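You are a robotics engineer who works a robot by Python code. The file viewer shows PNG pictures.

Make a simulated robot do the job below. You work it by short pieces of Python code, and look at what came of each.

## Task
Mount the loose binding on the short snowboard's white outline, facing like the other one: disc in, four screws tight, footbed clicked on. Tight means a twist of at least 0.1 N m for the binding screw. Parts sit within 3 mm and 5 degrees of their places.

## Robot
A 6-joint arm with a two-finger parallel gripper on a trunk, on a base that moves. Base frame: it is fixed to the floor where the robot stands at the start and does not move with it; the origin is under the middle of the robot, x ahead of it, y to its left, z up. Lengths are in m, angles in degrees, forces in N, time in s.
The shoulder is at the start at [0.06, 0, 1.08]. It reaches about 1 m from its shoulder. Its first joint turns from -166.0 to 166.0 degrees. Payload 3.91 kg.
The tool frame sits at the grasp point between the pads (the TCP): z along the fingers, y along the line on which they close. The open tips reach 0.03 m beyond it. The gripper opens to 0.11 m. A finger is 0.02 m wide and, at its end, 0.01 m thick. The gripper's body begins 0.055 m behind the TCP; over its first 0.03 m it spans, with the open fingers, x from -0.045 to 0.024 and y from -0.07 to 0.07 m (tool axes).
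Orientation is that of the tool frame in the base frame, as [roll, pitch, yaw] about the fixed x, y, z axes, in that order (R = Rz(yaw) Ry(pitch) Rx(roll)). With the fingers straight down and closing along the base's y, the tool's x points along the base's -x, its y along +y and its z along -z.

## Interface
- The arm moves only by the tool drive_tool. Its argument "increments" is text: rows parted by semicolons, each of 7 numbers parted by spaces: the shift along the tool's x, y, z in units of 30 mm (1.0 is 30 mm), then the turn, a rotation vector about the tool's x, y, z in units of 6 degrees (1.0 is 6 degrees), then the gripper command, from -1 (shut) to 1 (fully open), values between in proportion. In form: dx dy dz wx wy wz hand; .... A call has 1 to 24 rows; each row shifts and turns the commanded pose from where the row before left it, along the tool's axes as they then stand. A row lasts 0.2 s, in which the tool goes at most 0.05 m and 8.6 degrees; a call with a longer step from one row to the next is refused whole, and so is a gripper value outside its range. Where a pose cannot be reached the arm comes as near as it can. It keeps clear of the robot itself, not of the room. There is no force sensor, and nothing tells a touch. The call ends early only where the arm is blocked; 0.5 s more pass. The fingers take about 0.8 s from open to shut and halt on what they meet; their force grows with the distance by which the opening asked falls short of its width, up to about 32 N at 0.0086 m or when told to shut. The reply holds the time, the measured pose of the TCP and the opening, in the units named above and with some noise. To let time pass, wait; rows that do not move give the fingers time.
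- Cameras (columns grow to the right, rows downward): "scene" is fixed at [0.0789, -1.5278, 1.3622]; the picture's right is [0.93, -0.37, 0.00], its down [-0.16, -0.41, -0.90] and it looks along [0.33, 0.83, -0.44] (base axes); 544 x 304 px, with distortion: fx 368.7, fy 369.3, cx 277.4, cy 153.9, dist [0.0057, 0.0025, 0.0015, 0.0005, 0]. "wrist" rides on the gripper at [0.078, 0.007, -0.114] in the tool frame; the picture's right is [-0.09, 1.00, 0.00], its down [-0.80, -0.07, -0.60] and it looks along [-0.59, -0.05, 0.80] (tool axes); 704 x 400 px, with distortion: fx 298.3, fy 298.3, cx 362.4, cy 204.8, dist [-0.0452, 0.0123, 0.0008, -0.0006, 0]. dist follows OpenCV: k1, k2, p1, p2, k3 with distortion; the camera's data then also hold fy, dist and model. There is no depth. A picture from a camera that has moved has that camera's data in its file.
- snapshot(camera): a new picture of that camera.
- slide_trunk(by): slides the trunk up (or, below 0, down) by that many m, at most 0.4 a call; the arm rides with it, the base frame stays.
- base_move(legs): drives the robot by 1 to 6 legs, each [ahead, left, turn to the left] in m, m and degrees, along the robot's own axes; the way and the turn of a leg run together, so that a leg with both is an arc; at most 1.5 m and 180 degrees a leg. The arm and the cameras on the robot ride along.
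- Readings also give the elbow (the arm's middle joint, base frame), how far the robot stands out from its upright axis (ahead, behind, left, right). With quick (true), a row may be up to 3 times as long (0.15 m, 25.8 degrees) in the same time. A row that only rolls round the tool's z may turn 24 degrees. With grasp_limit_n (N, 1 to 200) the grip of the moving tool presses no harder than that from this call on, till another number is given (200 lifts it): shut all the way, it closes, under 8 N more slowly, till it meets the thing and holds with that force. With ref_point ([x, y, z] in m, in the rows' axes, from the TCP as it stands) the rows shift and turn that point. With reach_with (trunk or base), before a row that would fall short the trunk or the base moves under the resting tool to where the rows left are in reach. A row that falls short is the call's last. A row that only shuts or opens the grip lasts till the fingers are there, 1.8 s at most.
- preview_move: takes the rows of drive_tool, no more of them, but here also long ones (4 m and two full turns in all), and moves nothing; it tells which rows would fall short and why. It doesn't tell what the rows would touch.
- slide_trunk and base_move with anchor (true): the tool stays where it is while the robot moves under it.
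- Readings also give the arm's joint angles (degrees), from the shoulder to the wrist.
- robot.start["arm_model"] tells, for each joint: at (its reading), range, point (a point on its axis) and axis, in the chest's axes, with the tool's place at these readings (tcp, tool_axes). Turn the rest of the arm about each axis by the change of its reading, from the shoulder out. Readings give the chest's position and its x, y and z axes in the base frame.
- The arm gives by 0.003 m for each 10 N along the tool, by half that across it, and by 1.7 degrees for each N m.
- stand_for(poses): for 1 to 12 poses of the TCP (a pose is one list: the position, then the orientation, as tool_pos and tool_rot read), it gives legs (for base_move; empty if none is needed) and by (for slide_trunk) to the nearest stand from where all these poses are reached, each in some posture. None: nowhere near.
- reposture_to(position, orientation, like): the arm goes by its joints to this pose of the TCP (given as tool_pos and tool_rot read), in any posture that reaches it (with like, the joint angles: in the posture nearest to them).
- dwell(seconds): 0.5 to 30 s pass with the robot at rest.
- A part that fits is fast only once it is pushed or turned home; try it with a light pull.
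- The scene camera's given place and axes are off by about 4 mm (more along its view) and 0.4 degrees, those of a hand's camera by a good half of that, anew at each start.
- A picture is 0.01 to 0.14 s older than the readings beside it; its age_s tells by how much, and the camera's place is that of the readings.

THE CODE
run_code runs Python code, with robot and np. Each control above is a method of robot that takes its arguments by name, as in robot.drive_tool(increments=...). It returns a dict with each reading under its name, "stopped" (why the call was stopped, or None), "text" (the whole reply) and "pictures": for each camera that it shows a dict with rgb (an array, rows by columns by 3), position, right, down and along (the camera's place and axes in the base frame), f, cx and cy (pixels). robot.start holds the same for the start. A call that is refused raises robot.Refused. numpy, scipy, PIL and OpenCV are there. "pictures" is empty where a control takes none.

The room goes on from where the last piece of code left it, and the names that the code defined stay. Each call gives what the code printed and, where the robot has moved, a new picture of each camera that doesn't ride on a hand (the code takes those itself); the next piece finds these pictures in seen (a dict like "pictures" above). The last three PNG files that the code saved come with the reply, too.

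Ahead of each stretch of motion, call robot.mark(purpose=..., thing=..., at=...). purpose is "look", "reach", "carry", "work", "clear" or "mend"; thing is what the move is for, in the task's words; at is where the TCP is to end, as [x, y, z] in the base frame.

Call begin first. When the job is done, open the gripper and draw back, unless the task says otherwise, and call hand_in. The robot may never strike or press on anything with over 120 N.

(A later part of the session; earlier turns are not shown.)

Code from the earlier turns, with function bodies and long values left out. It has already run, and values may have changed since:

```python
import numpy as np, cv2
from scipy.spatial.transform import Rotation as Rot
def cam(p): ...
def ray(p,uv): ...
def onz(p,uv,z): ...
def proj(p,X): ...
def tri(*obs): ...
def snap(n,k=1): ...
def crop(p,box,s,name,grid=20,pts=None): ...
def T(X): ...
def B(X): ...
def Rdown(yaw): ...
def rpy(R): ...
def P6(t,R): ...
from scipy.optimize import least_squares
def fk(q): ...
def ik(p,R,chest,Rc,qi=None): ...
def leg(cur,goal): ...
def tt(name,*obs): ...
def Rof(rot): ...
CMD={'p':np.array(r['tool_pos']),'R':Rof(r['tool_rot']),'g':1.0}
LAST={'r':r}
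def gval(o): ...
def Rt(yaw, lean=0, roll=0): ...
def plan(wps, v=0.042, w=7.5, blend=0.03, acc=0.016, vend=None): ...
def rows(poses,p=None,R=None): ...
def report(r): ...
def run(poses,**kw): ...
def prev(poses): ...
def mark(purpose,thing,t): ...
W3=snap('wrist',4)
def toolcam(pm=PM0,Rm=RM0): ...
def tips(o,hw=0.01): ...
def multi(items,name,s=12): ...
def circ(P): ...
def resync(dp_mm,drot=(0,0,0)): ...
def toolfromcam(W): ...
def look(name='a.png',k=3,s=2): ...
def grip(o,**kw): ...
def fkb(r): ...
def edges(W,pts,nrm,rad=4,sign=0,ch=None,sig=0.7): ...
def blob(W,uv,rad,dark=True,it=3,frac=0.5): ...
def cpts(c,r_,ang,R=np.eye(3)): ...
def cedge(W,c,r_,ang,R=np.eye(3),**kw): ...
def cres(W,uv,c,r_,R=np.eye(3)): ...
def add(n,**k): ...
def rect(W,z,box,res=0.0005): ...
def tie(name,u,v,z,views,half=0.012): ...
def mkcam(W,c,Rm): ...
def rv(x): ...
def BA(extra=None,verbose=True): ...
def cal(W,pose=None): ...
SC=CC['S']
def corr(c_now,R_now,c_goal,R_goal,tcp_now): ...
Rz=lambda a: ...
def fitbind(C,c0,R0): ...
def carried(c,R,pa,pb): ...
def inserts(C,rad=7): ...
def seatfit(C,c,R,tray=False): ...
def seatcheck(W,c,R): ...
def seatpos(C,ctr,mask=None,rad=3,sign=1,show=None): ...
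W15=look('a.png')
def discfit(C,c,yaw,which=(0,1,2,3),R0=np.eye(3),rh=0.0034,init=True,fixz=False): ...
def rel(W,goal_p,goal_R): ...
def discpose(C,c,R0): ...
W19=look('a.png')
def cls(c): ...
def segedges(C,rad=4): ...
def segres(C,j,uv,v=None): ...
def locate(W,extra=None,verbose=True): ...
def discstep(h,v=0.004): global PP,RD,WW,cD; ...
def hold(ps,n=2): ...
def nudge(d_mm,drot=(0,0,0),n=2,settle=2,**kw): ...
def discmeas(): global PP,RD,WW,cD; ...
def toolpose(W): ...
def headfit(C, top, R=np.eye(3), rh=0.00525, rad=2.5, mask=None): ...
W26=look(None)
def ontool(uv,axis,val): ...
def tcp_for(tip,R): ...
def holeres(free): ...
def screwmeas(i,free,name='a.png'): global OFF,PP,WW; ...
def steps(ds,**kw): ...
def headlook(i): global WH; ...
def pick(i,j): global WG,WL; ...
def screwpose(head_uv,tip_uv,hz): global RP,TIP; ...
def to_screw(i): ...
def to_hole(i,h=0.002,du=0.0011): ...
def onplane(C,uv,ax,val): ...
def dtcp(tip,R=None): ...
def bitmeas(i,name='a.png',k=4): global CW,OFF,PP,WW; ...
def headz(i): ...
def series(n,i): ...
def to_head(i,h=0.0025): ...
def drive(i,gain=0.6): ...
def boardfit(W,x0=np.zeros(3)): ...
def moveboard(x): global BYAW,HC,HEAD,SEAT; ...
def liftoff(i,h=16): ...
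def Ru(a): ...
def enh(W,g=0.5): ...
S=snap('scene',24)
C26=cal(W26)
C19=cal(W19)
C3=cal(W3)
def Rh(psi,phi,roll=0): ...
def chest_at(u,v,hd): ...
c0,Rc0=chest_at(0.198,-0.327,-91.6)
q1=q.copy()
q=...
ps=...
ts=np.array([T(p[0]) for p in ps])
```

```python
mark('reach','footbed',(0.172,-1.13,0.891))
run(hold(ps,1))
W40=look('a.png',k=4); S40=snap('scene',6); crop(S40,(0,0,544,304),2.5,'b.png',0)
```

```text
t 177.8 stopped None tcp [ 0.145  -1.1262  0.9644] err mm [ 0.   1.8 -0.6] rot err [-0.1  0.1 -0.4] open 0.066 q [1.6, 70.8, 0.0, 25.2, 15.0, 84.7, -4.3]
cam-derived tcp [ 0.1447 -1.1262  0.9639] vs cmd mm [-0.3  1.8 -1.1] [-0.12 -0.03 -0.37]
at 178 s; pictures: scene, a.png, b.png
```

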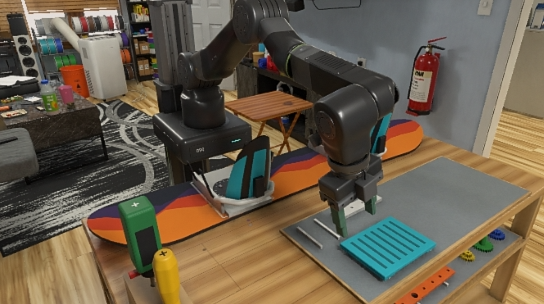

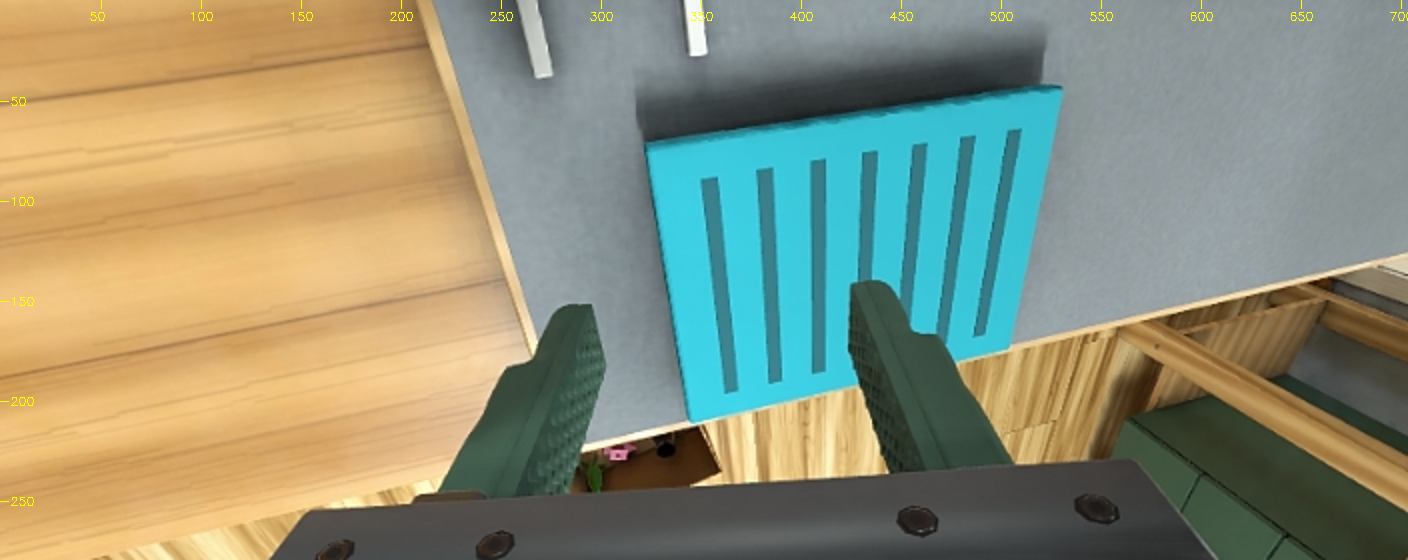

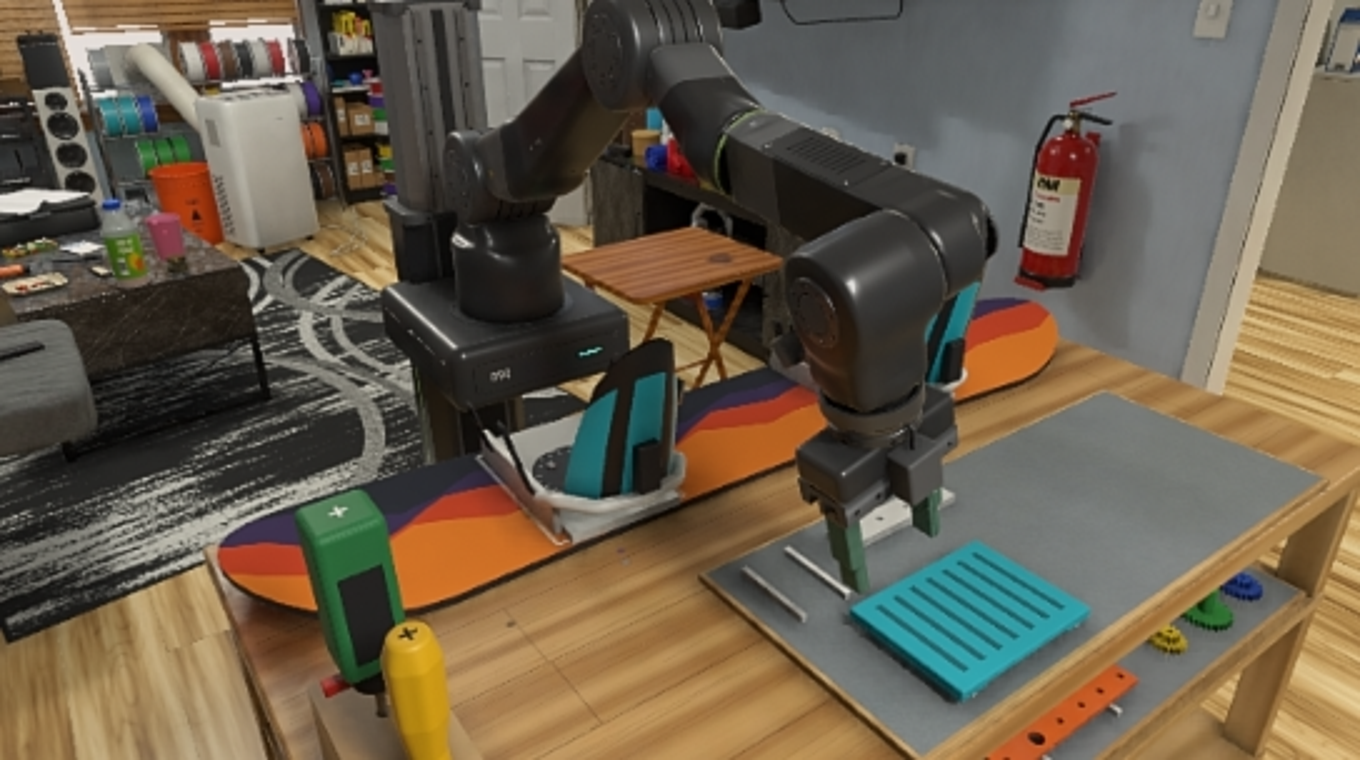

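```python
from scipy.ndimage import map_coordinates, gaussian_filter
FP=np.array([0.160,0.114,0.019,0.006,0.090,0.0])  # L,W,pitch,stripe w,stripe len,offset
def fbsegs(P):
    L,Wd,pi,sw,sl,of=P; s=[]
    s+=[((-L/2,-Wd/2,0),(L/2,-Wd/2,0)),((L/2,-Wd/2,0),(L/2,Wd/2,0)),((L/2,Wd/2,0),(-L/2,Wd/2,0)),((-L/2,Wd/2,0),(-L/2,-Wd/2,0))]
    for k in range(-3,4):
        a=of+k*pi-sw/2;b=a+sw
        s+=[((a,-sl/2,0),(a,sl/2,0)),((a,sl/2,0),(b,sl/2,0)),((b,sl/2,0),(b,-sl/2,0)),((b,-sl/2,0),(a,-sl/2,0))]
    return np.array(s)
def fbw(pose,X): return B(np.asarray(X)@pose[1].T+pose[0])
def fbmeas(C,pose,P,rng=3,outer=True):
    im=C['rgb'].astype(float); g=(im[...,1]+im[...,2])/2-im[...,0]; out=[]
    for j,(a,b) in enumerate(fbsegs(P)):
        if j<4 and not outer: continue
        n=max(1,int(np.linalg.norm(b-a)/0.008)); ts=(np.arange(n)+.5)/n
        if n>1: ts=.06+.88*ts
        X=a+ts[:,None]*(b-a); d=(b-a)/np.linalg.norm(b-a); inn=np.array([-d[1],d[0],0])
        if ((fbw(pose,X)-C['position'])@C['along']).min()<0.02: continue
        u=proj(C,fbw(pose,X)); ut=proj(C,fbw(pose,X+d*1e-3))-u; ui=proj(C,fbw(pose,X+inn*1e-3))-u
        for k in range(n):
            t=ut[k]/np.linalg.norm(ut[k]); nn=np.array([-t[1],t[0]]); nn*=np.sign(nn@ui[k])
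            if not(6<u[k,0]<im.shape[1]-6 and 6<u[k,1]<im.shape[0]-6): continue
            s=np.arange(-rng-1,rng+1.01,.25); pts=u[k]+s[:,None]*nn
            lum=np.mean([map_coordinates(im[...,2],(pts+o*t)[:,::-1].T,order=1) for o in (-1,0,1)],0)
            ch=np.mean([map_coordinates(g,(pts+o*t)[:,::-1].T,order=1) for o in (-1,0,1)],0)
            if ch[-1]<60 : continue
            if j>=4 and ch.min()<15: continue
            dd=np.gradient(lum)*4; i=4+np.argmax(dd[4:-4])
            if dd[i]<8: continue
            w=np.clip(dd[max(0,i-6):i+7]-.3*dd[i],0,None); out.append((j,ts[k],u[k]+nn*(s[max(0,i-6):i+7]@w/w.sum()),nn))
    return out
def fbres(C,pose,P,M):
    sg=fbsegs(P); j=np.array([m[0] for m in M]); t=np.array([m[1] for m in M])[:,None]
    u=proj(C,fbw(pose,sg[j,0]*(1-t)+sg[j,1]*t)); return ((u-np.array([m[2] for m in M]))*np.array([m[3] for m in M])).sum(1)
def fbdraw(C,pose,P=None,box=None,s=3,name='a.png'):
    sg=fbsegs(FP if P is None else P); pts=np.concatenate([proj(C,fbw(pose,a+np.linspace(0,1,6)[:,None]*(b-a))) for a,b in sg])
    crop(C,box or (0,0,704,280),s,name,20,pts)
C40=cal(W40); C15=cal(W15)
print(T(onz(C40,[(324.3,73),(531,45.5),(504,173.5),(345,211)],0.870)))
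print(T(onz(C40,[(350,89),(358,88),(368.5,194.5),(362,196),(503,64.5),(510.5,63.5),(492,166.5),(486,168)],0.870)))
```

```text
[[ 0.1484 -1.0915  0.87  ]
 [ 0.3057 -1.0939  0.87  ]
 [ 0.3051 -1.2056  0.87  ]
 [ 0.1474 -1.2053  0.87  ]]
[[ 0.1642 -1.1043  0.87  ]
 [ 0.1698 -1.1046  0.87  ]
 [ 0.1697 -1.1939  0.87  ]
 [ 0.1639 -1.1939  0.87  ]
 [ 0.2836 -1.1046  0.87  ]
 [ 0.2901 -1.1047  0.87  ]
 [ 0.2899 -1.1944  0.87  ]
 [ 0.2836 -1.1945  0.87  ]]
at 178 s; pictures: none, as the robot has not moved
```

```python
FP=np.array([0.158,0.114,0.020,0.006,0.090,0.0])
def mkpose(x): return (np.array(x[:3]),Rot.from_rotvec(x[3:6]).as_matrix())
def fbfit1(C,pose,P=None,free=(0,1,2,3,4,5),its=(4,2,2),outer=True):
    P=FP if P is None else P; free=list(free)
    def ap(d):
        x=np.zeros(6); x[free]=d; return (pose[0]+x[:3],Rot.from_rotvec(x[3:]).as_matrix()@pose[1])
    d=np.zeros(len(free))
    for r in its:
        M=fbmeas(C,ap(d),P,r,outer); f=least_squares(lambda d:fbres(C,ap(d),P,M),d,x_scale=1e-3,loss='soft_l1',f_scale=.3); d=f.x
    p=ap(d); print('fb',p[0],Rot.from_matrix(p[1]).as_euler('xyz',degrees=True).round(2),'n',len(M),'med',np.median(np.abs(f.fun)).round(2)); return p
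p0=(np.array([0.227,-1.1495,0.870]),np.eye(3))
views=[(k,cal(globals()[k])) for k in ['W40','W3','W15','W19','W2']]
pp={}
for k,C in views:
    print(k,end=' '); pp[k]=fbfit1(C,p0,free=(0,1,5),its=(5,3,2)); print(k,end=' '); pp[k]=fbfit1(C,pp[k],free=(0,1,2,5),its=(3,2))
SC40=dict(SC); SC40['rgb']=S['rgb']; pS=fbfit1(SC40,p0,free=(0,1,5),its=(3,2))
# joint fit: shared size, small pose error per view
Ms=[fbmeas(C,pp[k],FP,2) for k,C in views]
def rs(x):
    P=np.r_[x[4:10]]; pose=(x[:3],Rot.from_euler('z',x[3]).as_matrix()); r=[]
    for i,(k,C) in enumerate(views):
        d=x[10+6*i:16+6*i]; r+=[fbres(C,(pose[0]+d[:3],Rot.from_rotvec(d[3:]).as_matrix()),P,Ms[i])/.5 if False else fbres(C,(pose[0]+d[:3],Rot.from_rotvec(d[3:]).as_matrix()@pose[1]),P,Ms[i])/.5,d[:3]/.001,d[3:]/.003]
    return np.concatenate(r)
f=least_squares(rs,np.r_[p0[0],0,FP,np.zeros(30)],x_scale=1e-3,loss='soft_l1'); print(f.x[:10]); print((f.x[10:].reshape(-1,6)*1e3).round(1)); print(np.sqrt(np.diag(np.linalg.inv(f.jac.T@f.jac)))[:10])
fbdraw(C40,pp['W40'],box=(300,20,560,230),s=5)
```

```text
W40 fb [ 0.2269 -1.1496  0.87  ] [ 0.    0.   -0.11] n 212 med 0.21
W40 fb [ 0.2268 -1.1496  0.8702] [ 0.    0.   -0.11] n 212 med 0.22
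W3 fb [ 0.2286 -1.15    0.87  ] [ 0.    0.   -0.08] n 234 med 0.11
W3 fb [ 0.229  -1.1489  0.8716] [ 0.   0.  -0.1] n 234 med 0.12
W15 fb [ 0.2292 -1.1504  0.87  ] [ 0.    0.   -0.13] n 158 med 0.23
W15 fb [ 0.2293 -1.1507  0.8696] [ 0.   0.  -0.1] n 158 med 0.2
W19 fb [ 0.2285 -1.1504  0.87  ] [ 0.    0.   -0.03] n 158 med 0.18
W19 fb [ 0.2284 -1.15    0.8706] [ 0.    0.   -0.04] n 158 med 0.17
W2 fb [ 0.2271 -1.1479  0.87  ] [ 0.    0.   -0.22] n 36 med 0.14
W2 fb [ 0.2267 -1.1469  0.8712] [ 0.    0.   -0.23] n 36 med 0.13
fb [ 0.2258 -1.152   0.87  ] [ 0.    0.   -0.06] n 234 med 0.15
[ 0.2281 -1.1514  0.8682 -0.0011  0.1594  0.1159  0.0202  0.0063  0.0912  0.0002]
[[-0.6  0.7  0.2  0.8  0.3 -0.6]
 [-0.3  0.1  0.1 -2.  -2.7  0.3]
 [ 1.3 -1.1 -0.3  0.4 -3.9  0.2]
 [ 0.3 -0.4  0.7 -0.4 -3.3  0.4]
 [-0.2  0.5 -0.6 -0.3 -0.3 -0.3]]
[0.0006 0.001  0.0011 0.0017 0.0007 0.0005 0.0001 0.     0.0004 0.0001]
at 178 s; pictures: a.png
```

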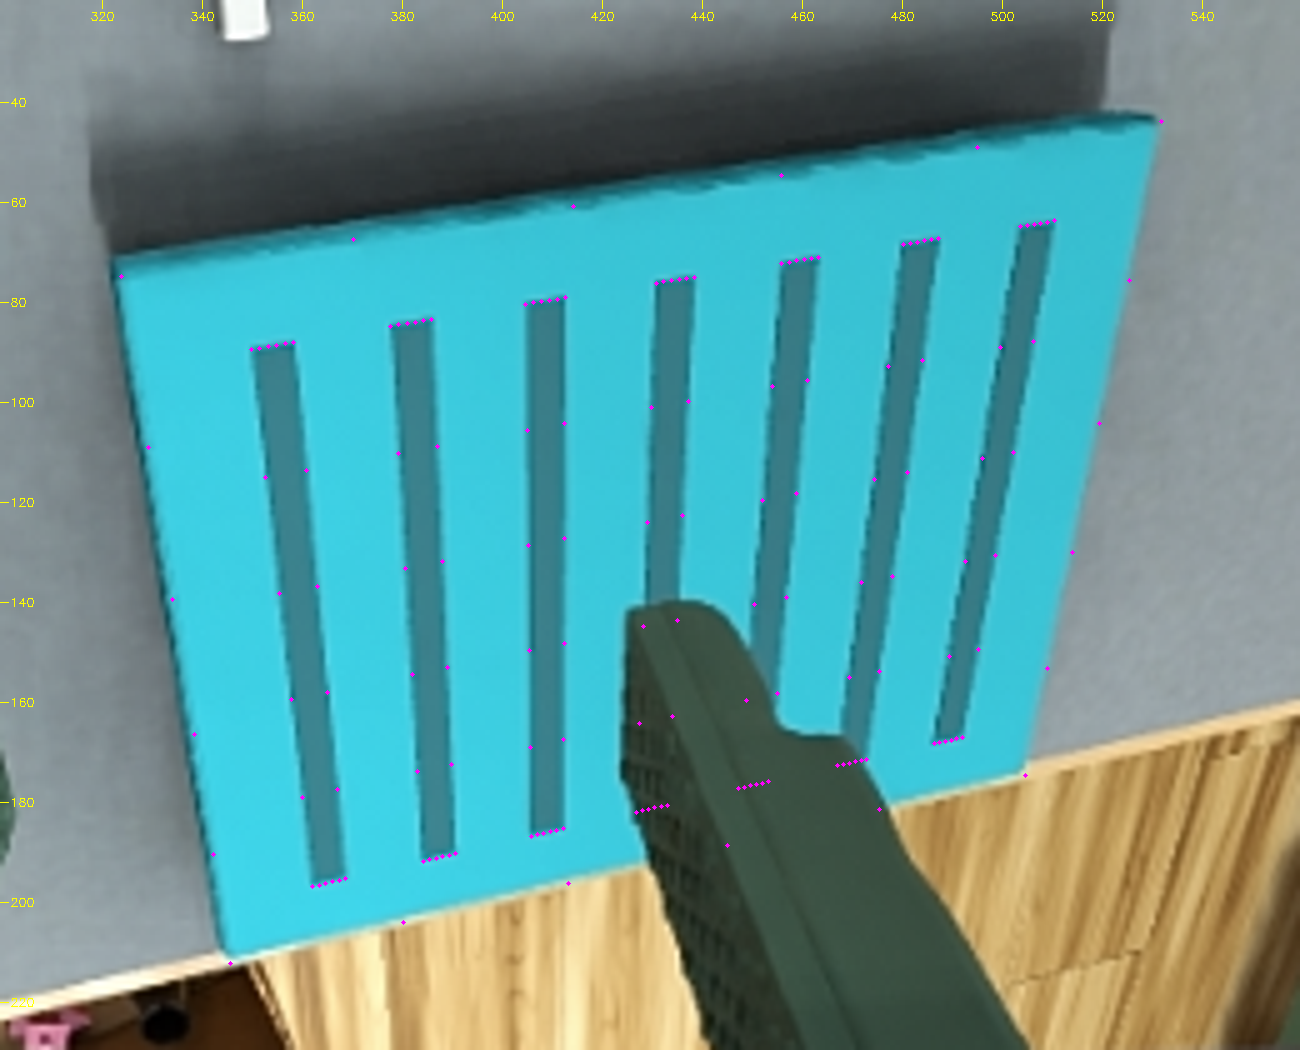

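```python
ps=plan([((0.167,-1.131,0.903),Rh(0,75),0.066)],v=0.025,acc=0.010)
run(hold(ps,1))
W41=look('a.png',k=5); C41=cal(W41)
p41=fbfit1(C41,pp['W40'],free=(0,1,2,5),its=(6,3,2)); p41=fbfit1(C41,p41)
S41=snap('scene',12); crop(S41,(320,200,450,295),10,'b.png',10)
```

```text
t 179.1 stopped None tcp [ 0.1671 -1.1291  0.9045] err mm [0.1 1.9 1.5] rot err [-0.1  0.1 -0.4] open 0.066 q [-0.1, 74.9, 0.0, 26.4, 15.2, 79.2, -4.0]
cam-derived tcp [ 0.1688 -1.13    0.9045] vs cmd mm [1.8 1.  1.5] [-0.16 -0.05 -0.26]
fb [ 0.228  -1.1466  0.8703] [ 0.   0.  -0.1] n 187 med 0.28
fb [ 0.2278 -1.1466  0.8709] [-0.45  0.46 -0.23] n 186 med 0.22
at 179 s; pictures: scene, a.png, b.png
```

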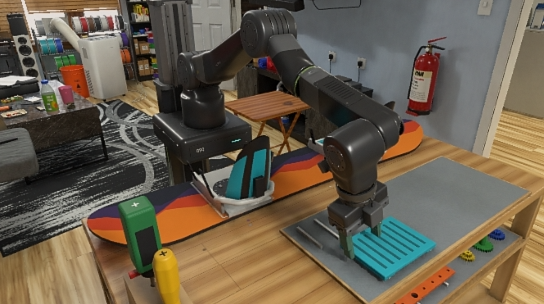

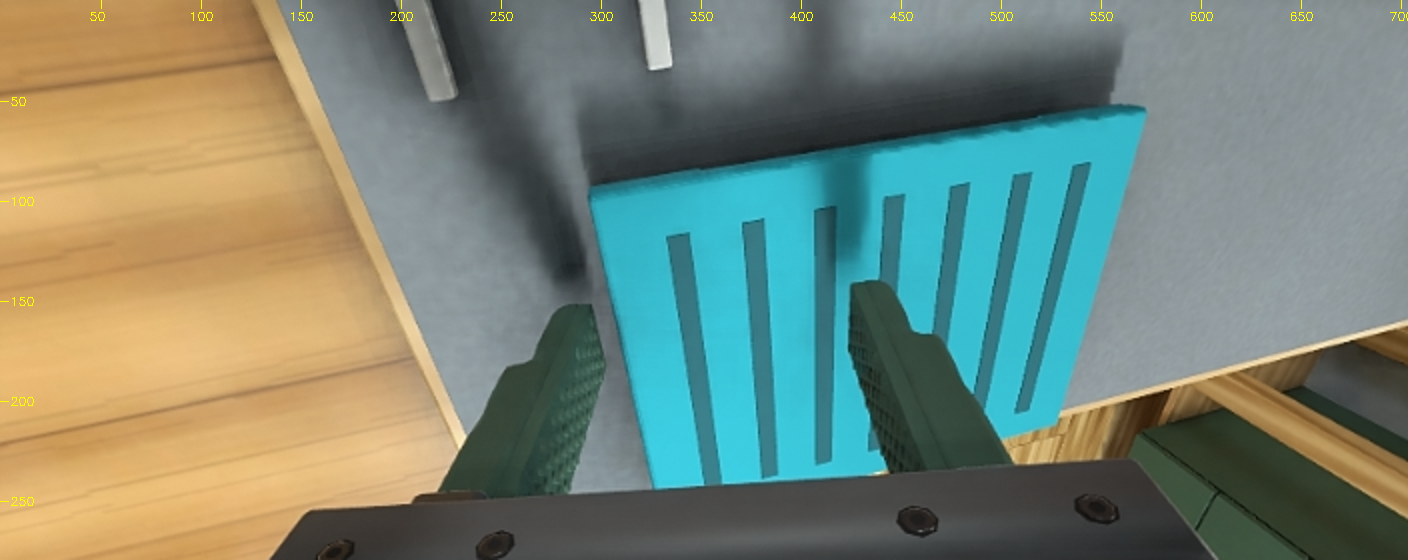

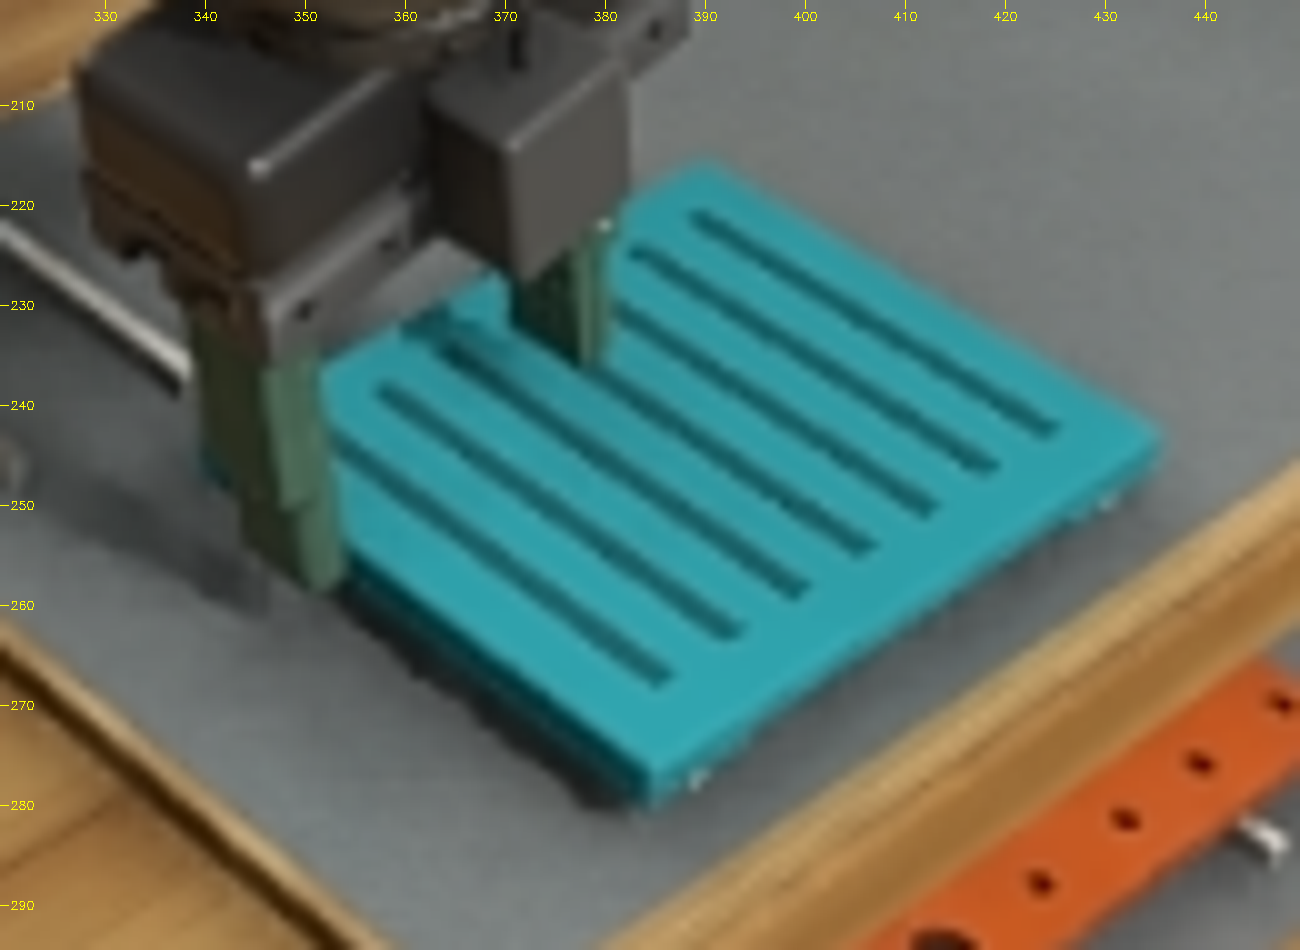

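```python
r=steps([[0.7,0,-5],[2.5,0,-10],[5,0,-13],[6.5,0,-13.5],[6.5,0,-13.5]])
W42=look('a.png',k=5); C42=cal(W42); print(T(toolpose(W42)[0]))
p42=fbfit1(C42,p41,free=(0,1,2,5),its=(6,3,2)); p42b=fbfit1(C42,p42)
crop(W42,(240,70,480,230),6,'a.png',20)
S42=snap('scene',12); crop(S42,(320,200,450,295),10,'b.png',10); C=dict(SC); C['rgb']=S42['rgb']; fbfit1(C,pS,free=(0,1,5),its=(3,2));
```

```text
t 180.2 stopped None tcp [ 0.1729 -1.13    0.8908] err mm [-0.6  1.   1.3] rot err [-0.1  0.1 -0.4] open 0.066 q [-0.6, 75.8, 0.0, 26.7, 15.3, 77.8, -3.9]
cam-derived tcp [ 0.1735 -1.1299  0.8917] vs cmd mm [-0.   1.1  2.2] [-0.15 -0.03 -0.33]
[ 0.1733 -1.1299  0.8914]
fb [ 0.2271 -1.1468  0.8715] [-0.45  0.46 -0.28] n 171 med 0.24
fb [ 0.2271 -1.1468  0.8713] [-0.38  0.37 -0.24] n 172 med 0.23
fb [ 0.2261 -1.1541  0.87  ] [0. 0. 0.] n 205 med 0.14
at 180 s; pictures: scene, a.png, b.png
```

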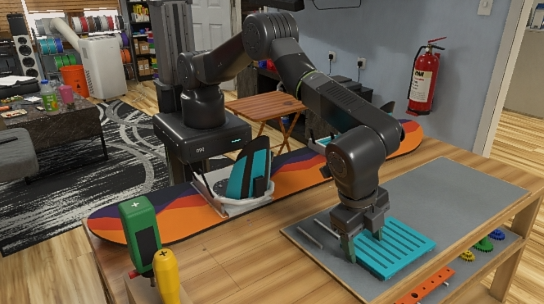

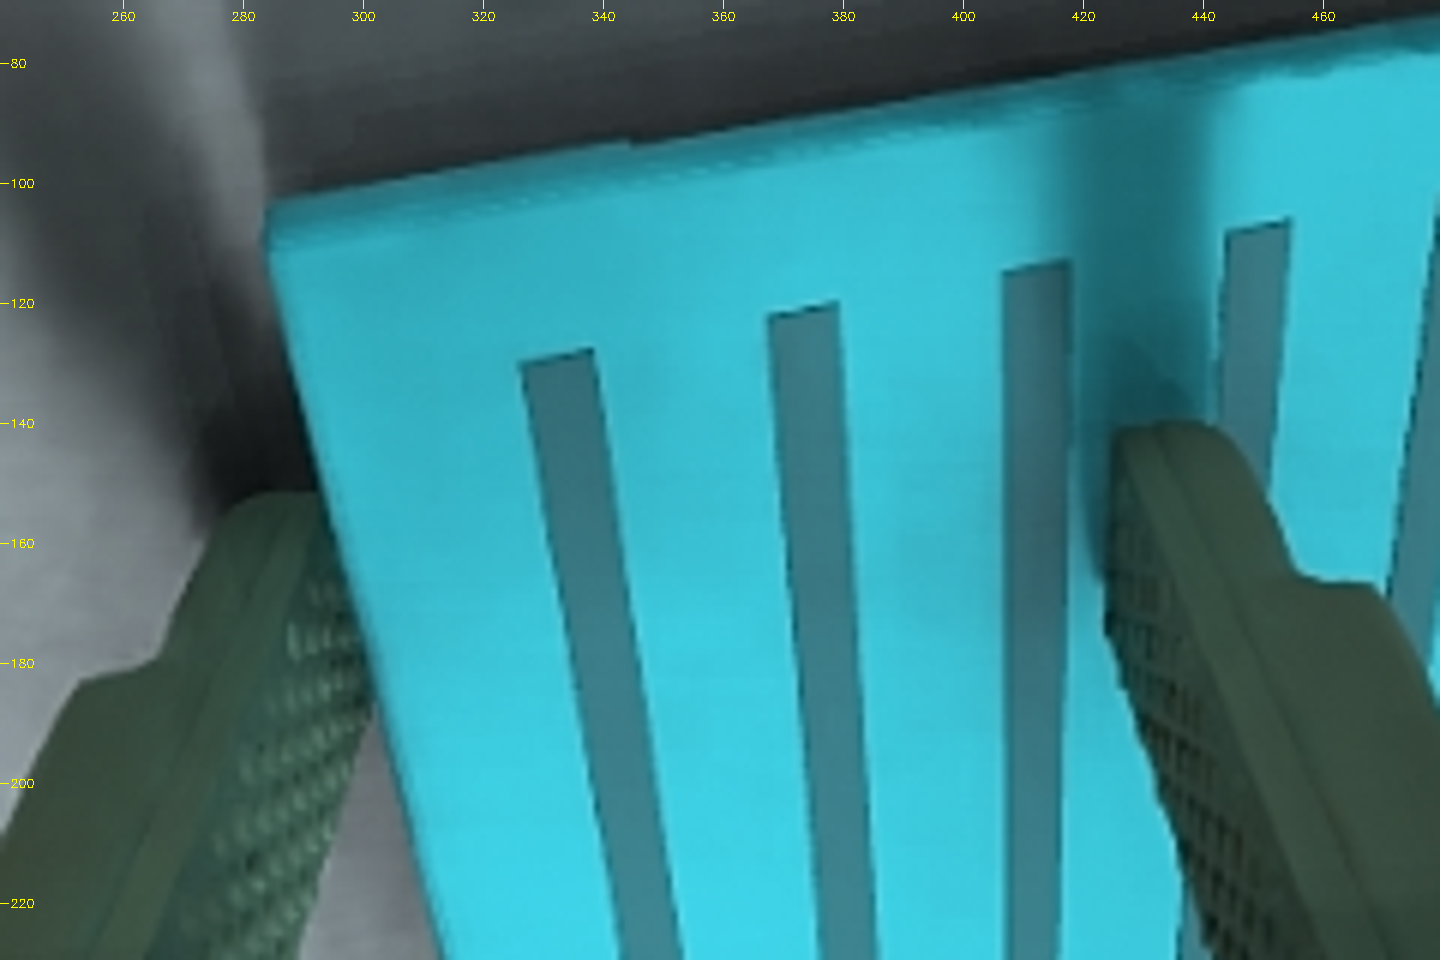

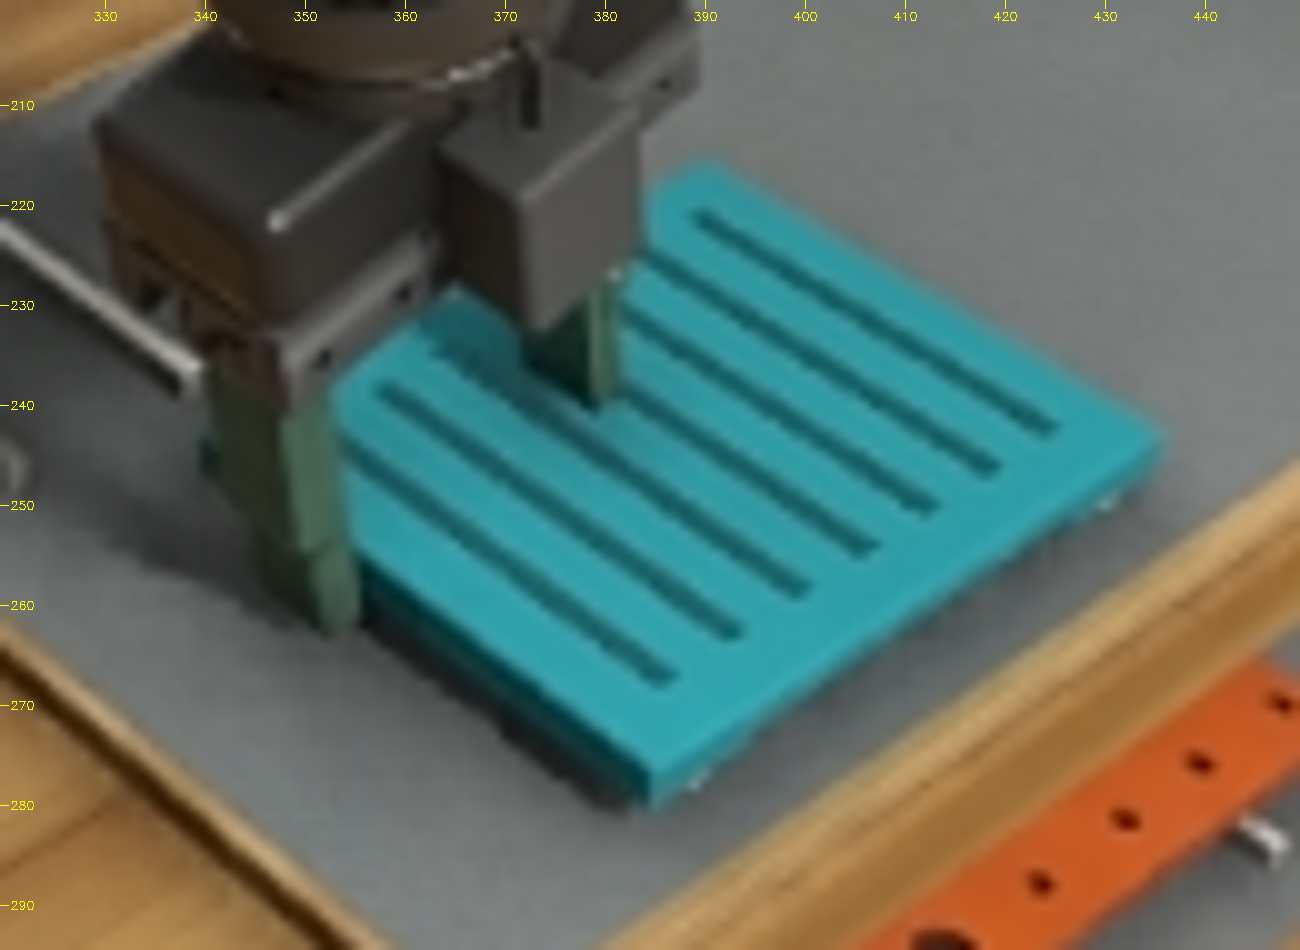

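```python
mark('reach','footbed',(0.174,-1.13,0.890))
t0=T(CMD['p']); pz=B(t0+np.array([0.0005,0,-0.001]))
r=run([(pz,CMD['R'],CMD['g']),(pz,CMD['R'],-1.0)],grasp_limit_n=10)
def fbstate(W,guess,its=(6,3,2),outer=False):
    C=cal(W); p,R=toolpose(W); pose=fbfit1(C,guess,its=its,outer=outer)
    E=fbw(pose,[[-FP[0]/2,0,-0.012]])[0]; Tt=fbw(pose,[[-FP[0]/2,0,0]])[0]
    e=R.T@(E-p); tt_=R.T@(Tt-p); ax=R.T@B(pose[1][:,0])
    print('lower edge in tool mm',(e*1e3).round(1),'upper edge',(tt_*1e3).round(1),'depth',round(30-e[2]*1e3,1),'mismatch',np.degrees(np.arctan2(ax[1],ax[2])).round(1),'yaw',np.degrees(np.arcsin(ax[0])).round(1),'tcp',T(p))
    return pose
W43=look('a.png',k=4); p43=fbstate(W43,p42b); fbdraw(cal(W43),p43,box=(240,40,620,260),s=4)
S43=snap('scene',8); crop(S43,(320,200,450,295),10,'b.png',10)
```

```text
t 185.5 stopped None tcp [ 0.1733 -1.1297  0.8918] err mm [-0.7  1.3  3.3] rot err [-0.2 -0.2 -0.2] open 0.0354 q [-0.5, 75.9, 0.0, 26.3, 15.5, 78.3, -4.0]
cam-derived tcp [ 0.1732 -1.1306  0.8914] vs cmd mm [-0.8  0.4  2.9] [-0.13 -0.22 -0.23]
fb [ 0.2562 -1.2116  0.8187] [ 20.61 -22.02  10.91] n 74 med 0.6
lower edge in tool mm [-89.8 -15.4 113. ] upper edge [-94.8 -15.8 102.1] depth -83.0 mismatch 97.2 yaw 10.3 tcp [ 0.1732 -1.1304  0.8915]
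at 188 s; pictures: scene, a.png, b.png
```

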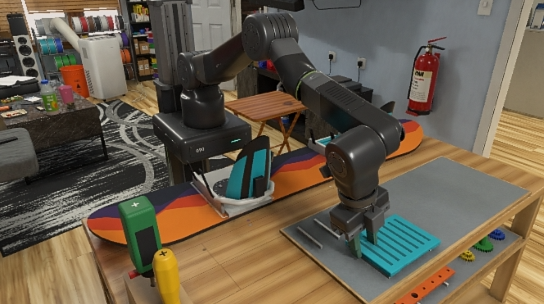

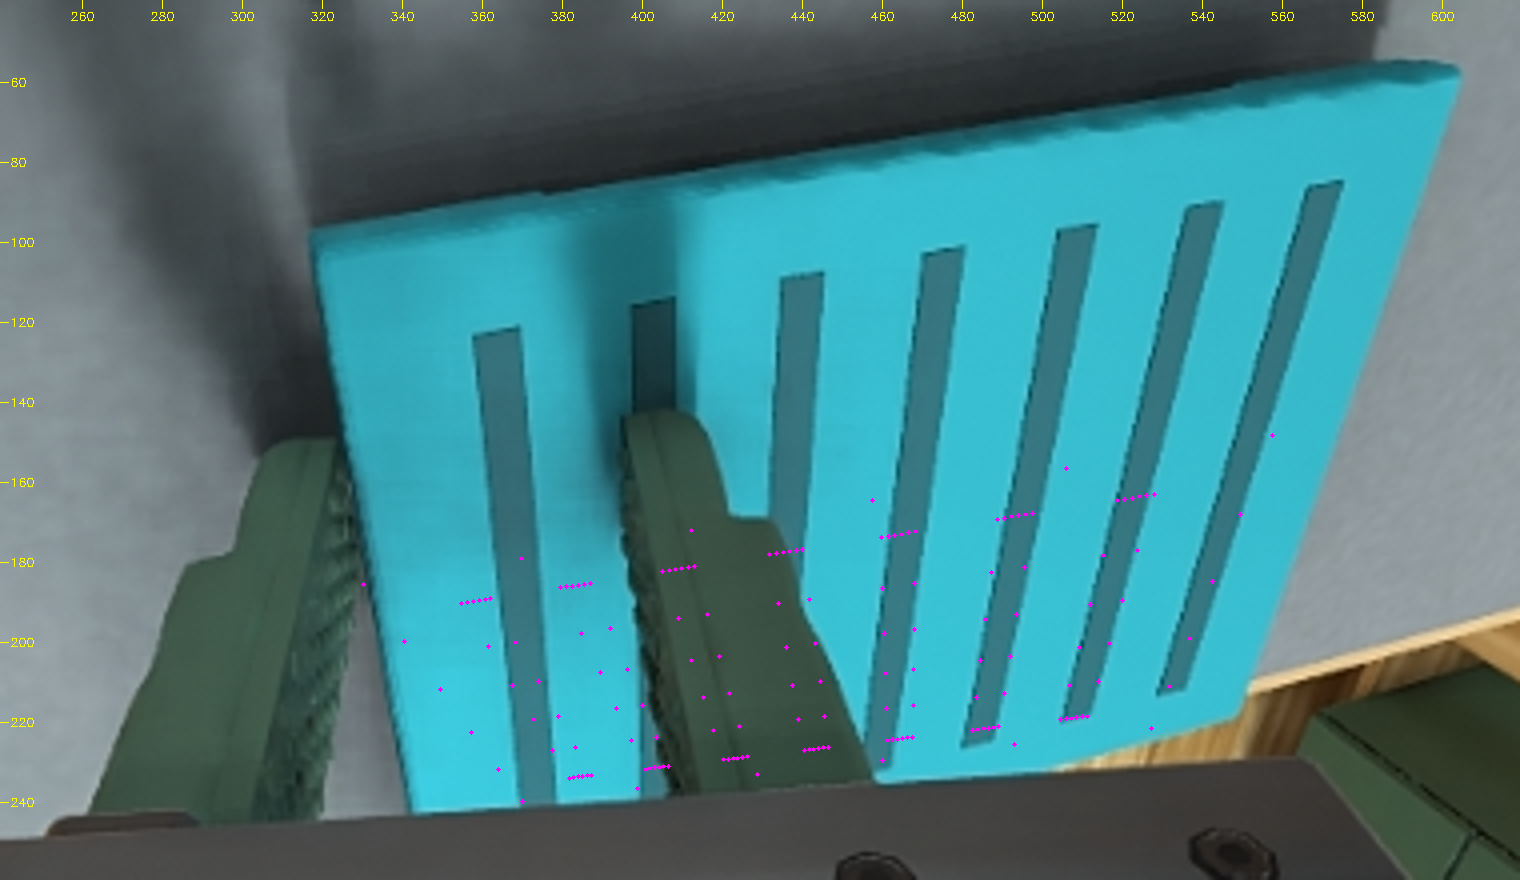

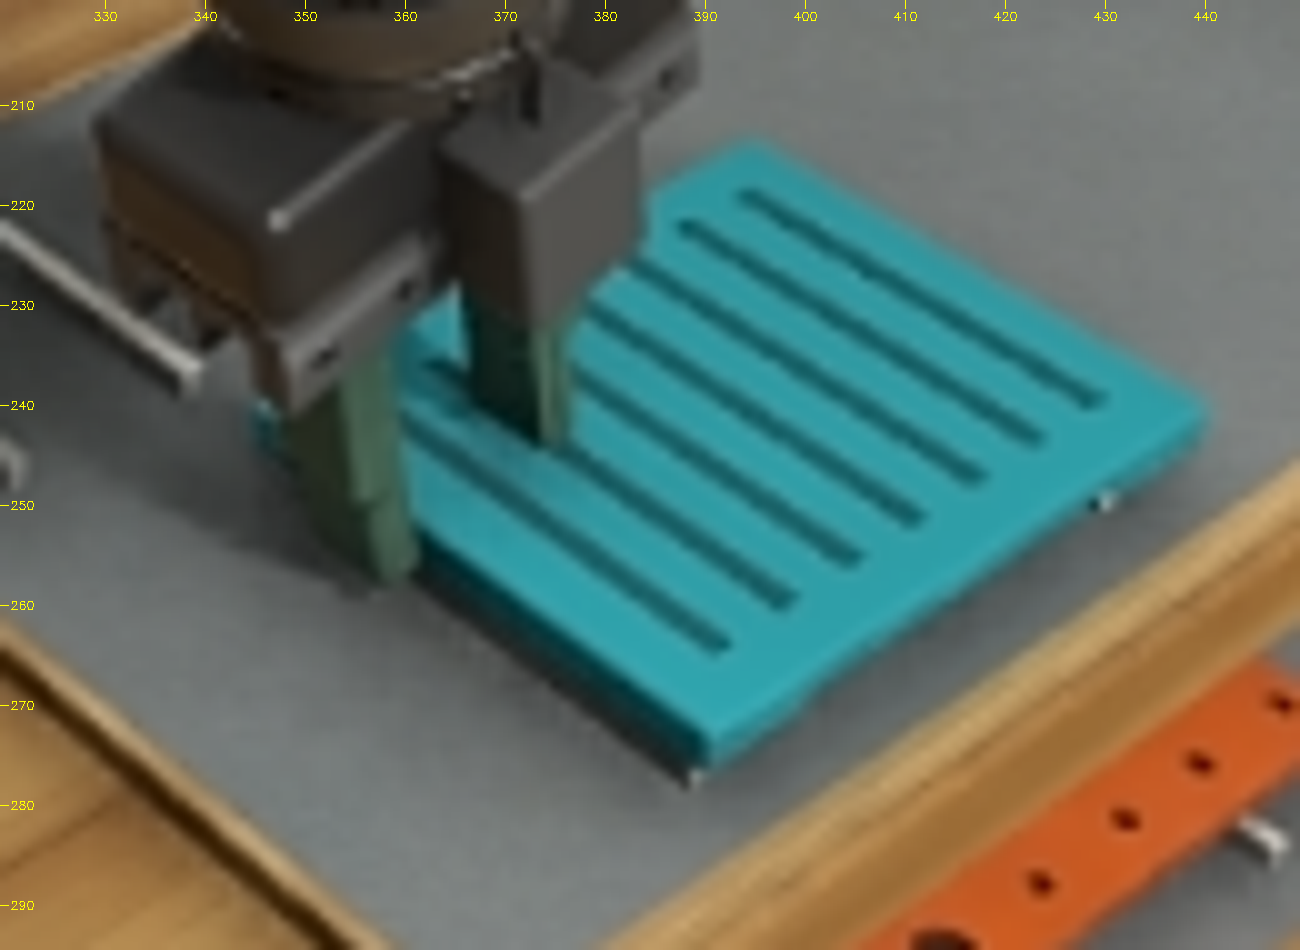

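```python
def fbinit(C,pts,uv,guess):
    def ap(x): return (guess[0]+x[:3],Rot.from_rotvec(x[3:]).as_matrix()@guess[1])
    f=least_squares(lambda x:(proj(C,fbw(ap(x),pts))-np.array(uv)).ravel(),np.zeros(6),x_scale=1e-3); print('init res',np.abs(f.fun).max().round(2)); return ap(f.x)
g=fbinit(cal(W43),np.array([[-.063,.045,0],[.063,.045,0],[.063,-.045,0],[.017,-.045,0],[-.003,.045,0]]),[(357.5,123),(575,84.5),(535.5,212),(480,226),(469.5,103)],p42b)
p43=fbstate(W43,g,its=(3,2,2))
W44=look('a.png',k=4); p44=fbstate(W44,p43,its=(4,2,2)); fbdraw(cal(W44),p44,box=(240,40,620,260),s=4)
rr=robot.snapshot(camera='wrist'); print(rr['text'])
S44=snap('scene',12); crop(S44,(335,225,405,285),18,'b.png',10)
```

```text
init res 0.41
fb [ 0.2428 -1.1503  0.8697] [-0.17 -0.11 -0.24] n 135 med 0.26
lower edge in tool mm [-19.6 -17.9  30.4] upper edge [-19.6 -14.8  18.8] depth -0.4 mismatch 74.9 yaw -0.0 tcp [ 0.1732 -1.1304  0.8915]
cam-derived tcp [ 0.1736 -1.1307  0.8914] vs cmd mm [-0.4  0.3  2.9] [-0.11 -0.27 -0.26]
fb [ 0.2432 -1.1503  0.8697] [-0.16 -0.09 -0.23] n 137 med 0.27
lower edge in tool mm [-19.6 -17.8  30.3] upper edge [-19.6 -14.7  18.8] depth -0.3 mismatch 74.8 yaw 0.0 tcp [ 0.1736 -1.1304  0.8915]
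taken
at 193 s; pictures: a.png, b.png
```

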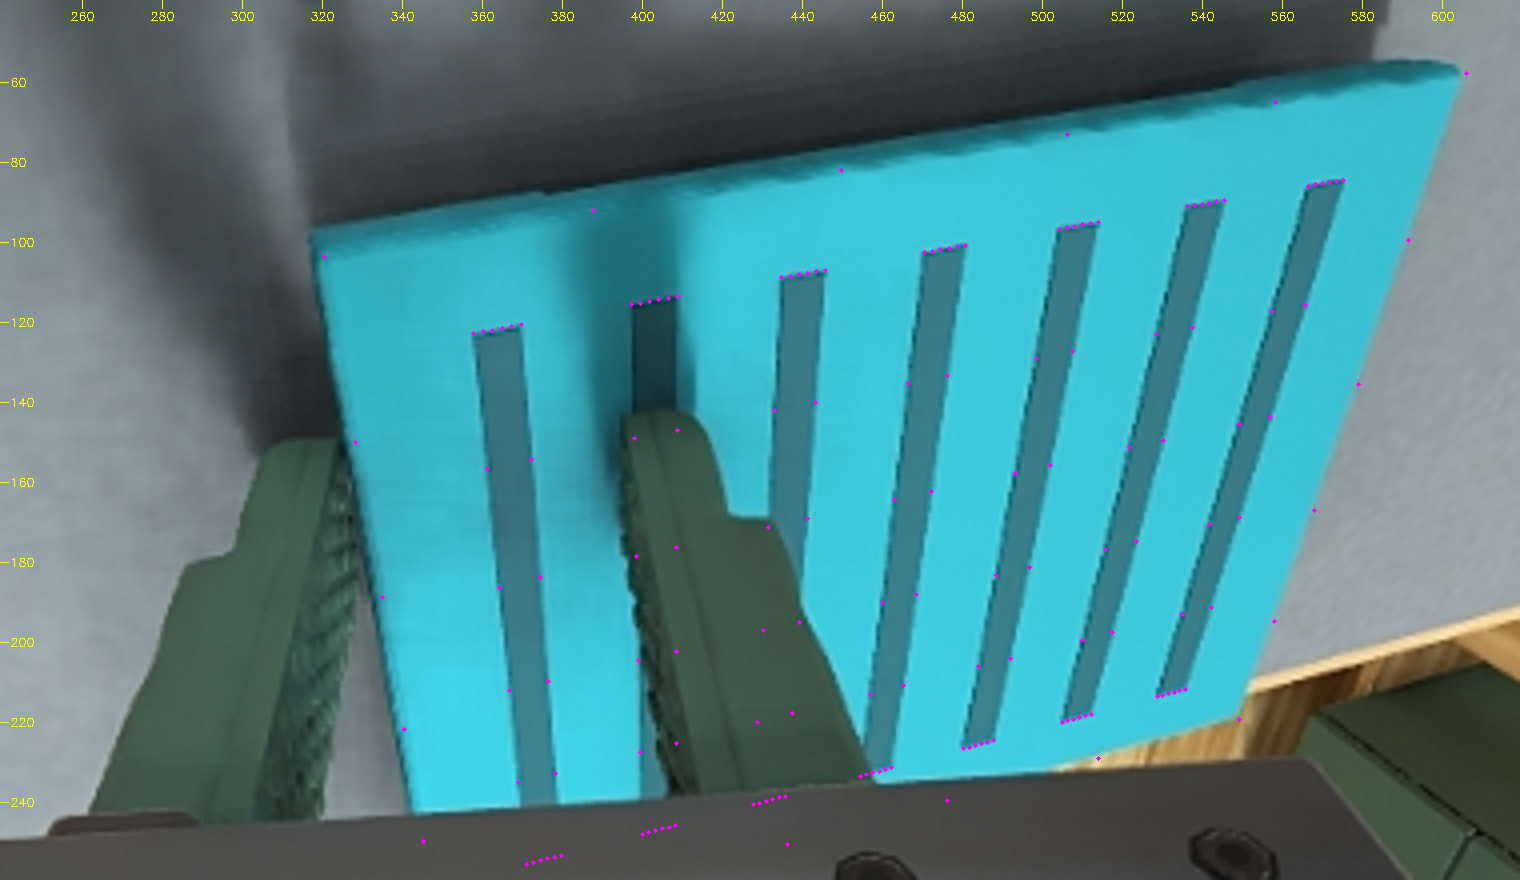

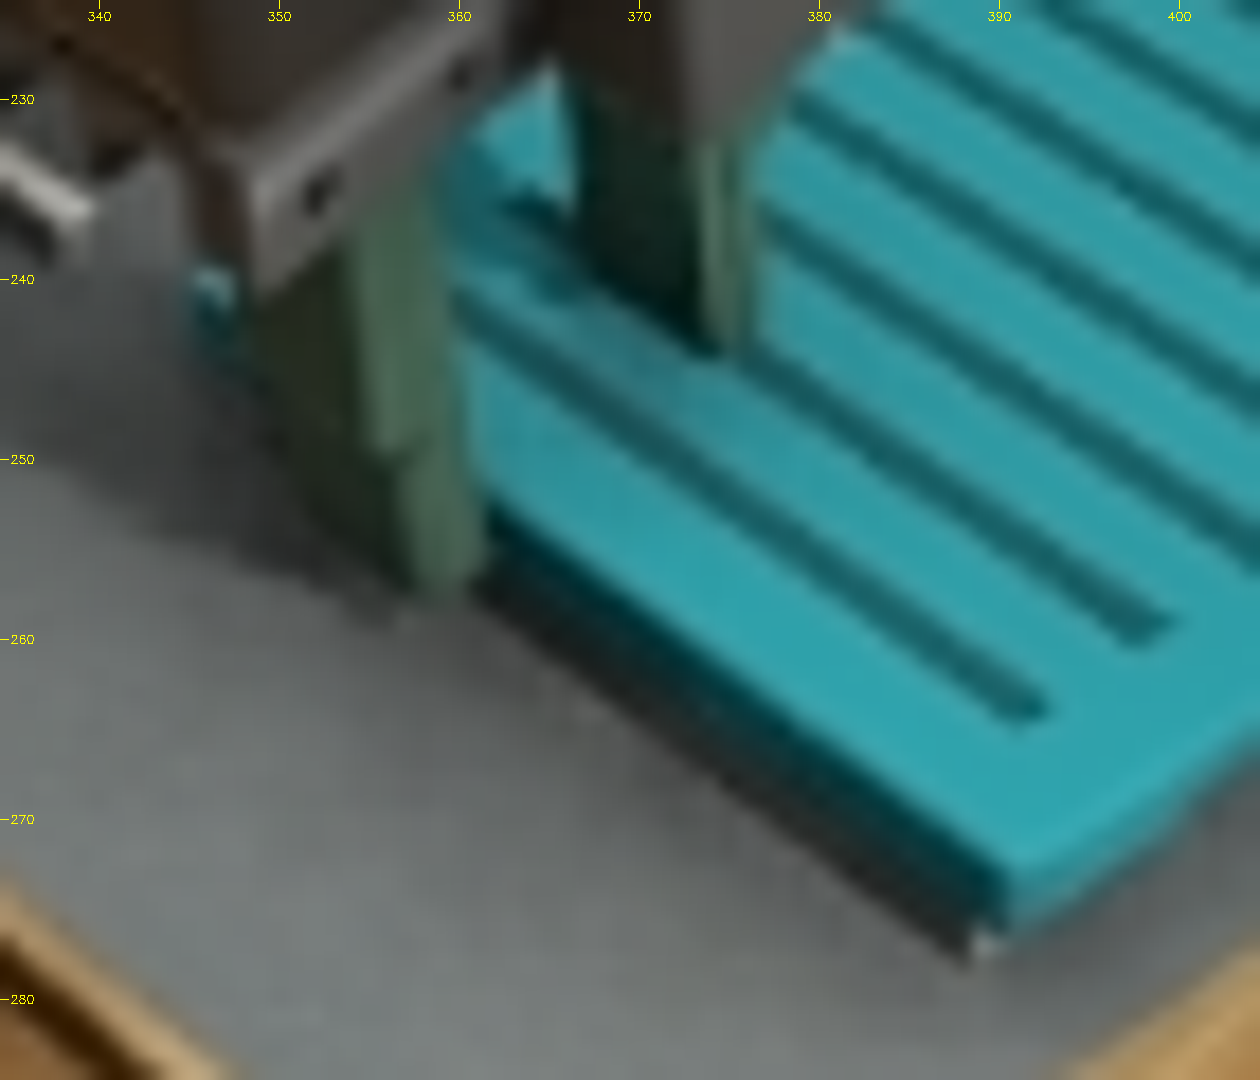

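```python
for k in ['W40','W41','W42']:
    W_=globals()[k]; print(k); q_=fbstate(W_,{'W40':pp['W40'],'W41':p41,'W42':p42b}[k],its=(4,2,2))
Ca=dict(SC); Ca['rgb']=S['rgb']; pa=fbfit1(Ca,pS,free=(0,1,5),its=(2,2),outer=False)
S44=snap('scene',20); Cb=dict(SC); Cb['rgb']=S44['rgb']; pb=fbfit1(Cb,(pS[0]+[0.016,0,0],pS[1]),free=(0,1,5),its=(2,2),outer=False)
crop(S44,(380,255,415,285),36,'a.png',5); crop(S44,(412,232,447,262),36,'b.png',5)
crop(W44,(300,80,420,200),9,'c.png',10)
```

```text
W40
fb [ 0.2271 -1.1497  0.8697] [-0.08 -0.12 -0.18] n 151 med 0.13
lower edge in tool mm [-23.  -24.3 103.8] upper edge [-23.  -21.2  92.2] depth -73.8 mismatch 75.1 yaw 0.2 tcp [ 0.1448 -1.1262  0.964 ]
W41
fb [ 0.2281 -1.1492  0.8701] [-0.14 -0.13 -0.1 ] n 140 med 0.24
lower edge in tool mm [-19.3 -30.5  40. ] upper edge [-19.3 -27.5  28.4] depth -10.0 mismatch 75.1 yaw 0.2 tcp [ 0.1684 -1.1298  0.9045]
W42
fb [ 0.2274 -1.1496  0.8707] [-0.04 -0.13 -0.1 ] n 129 med 0.23
lower edge in tool mm [-19.6 -32.5  25.4] upper edge [-19.6 -29.4  13.8] depth 4.6 mismatch 75.1 yaw 0.2 tcp [ 0.1733 -1.1299  0.8914]
fb [ 0.2259 -1.1507  0.87  ] [ 0.    0.   -0.16] n 168 med 0.09
fb [ 0.2423 -1.1516  0.87  ] [ 0.    0.   -0.09] n 154 med 0.11
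at 196 s; pictures: a.png, b.png, c.png
```

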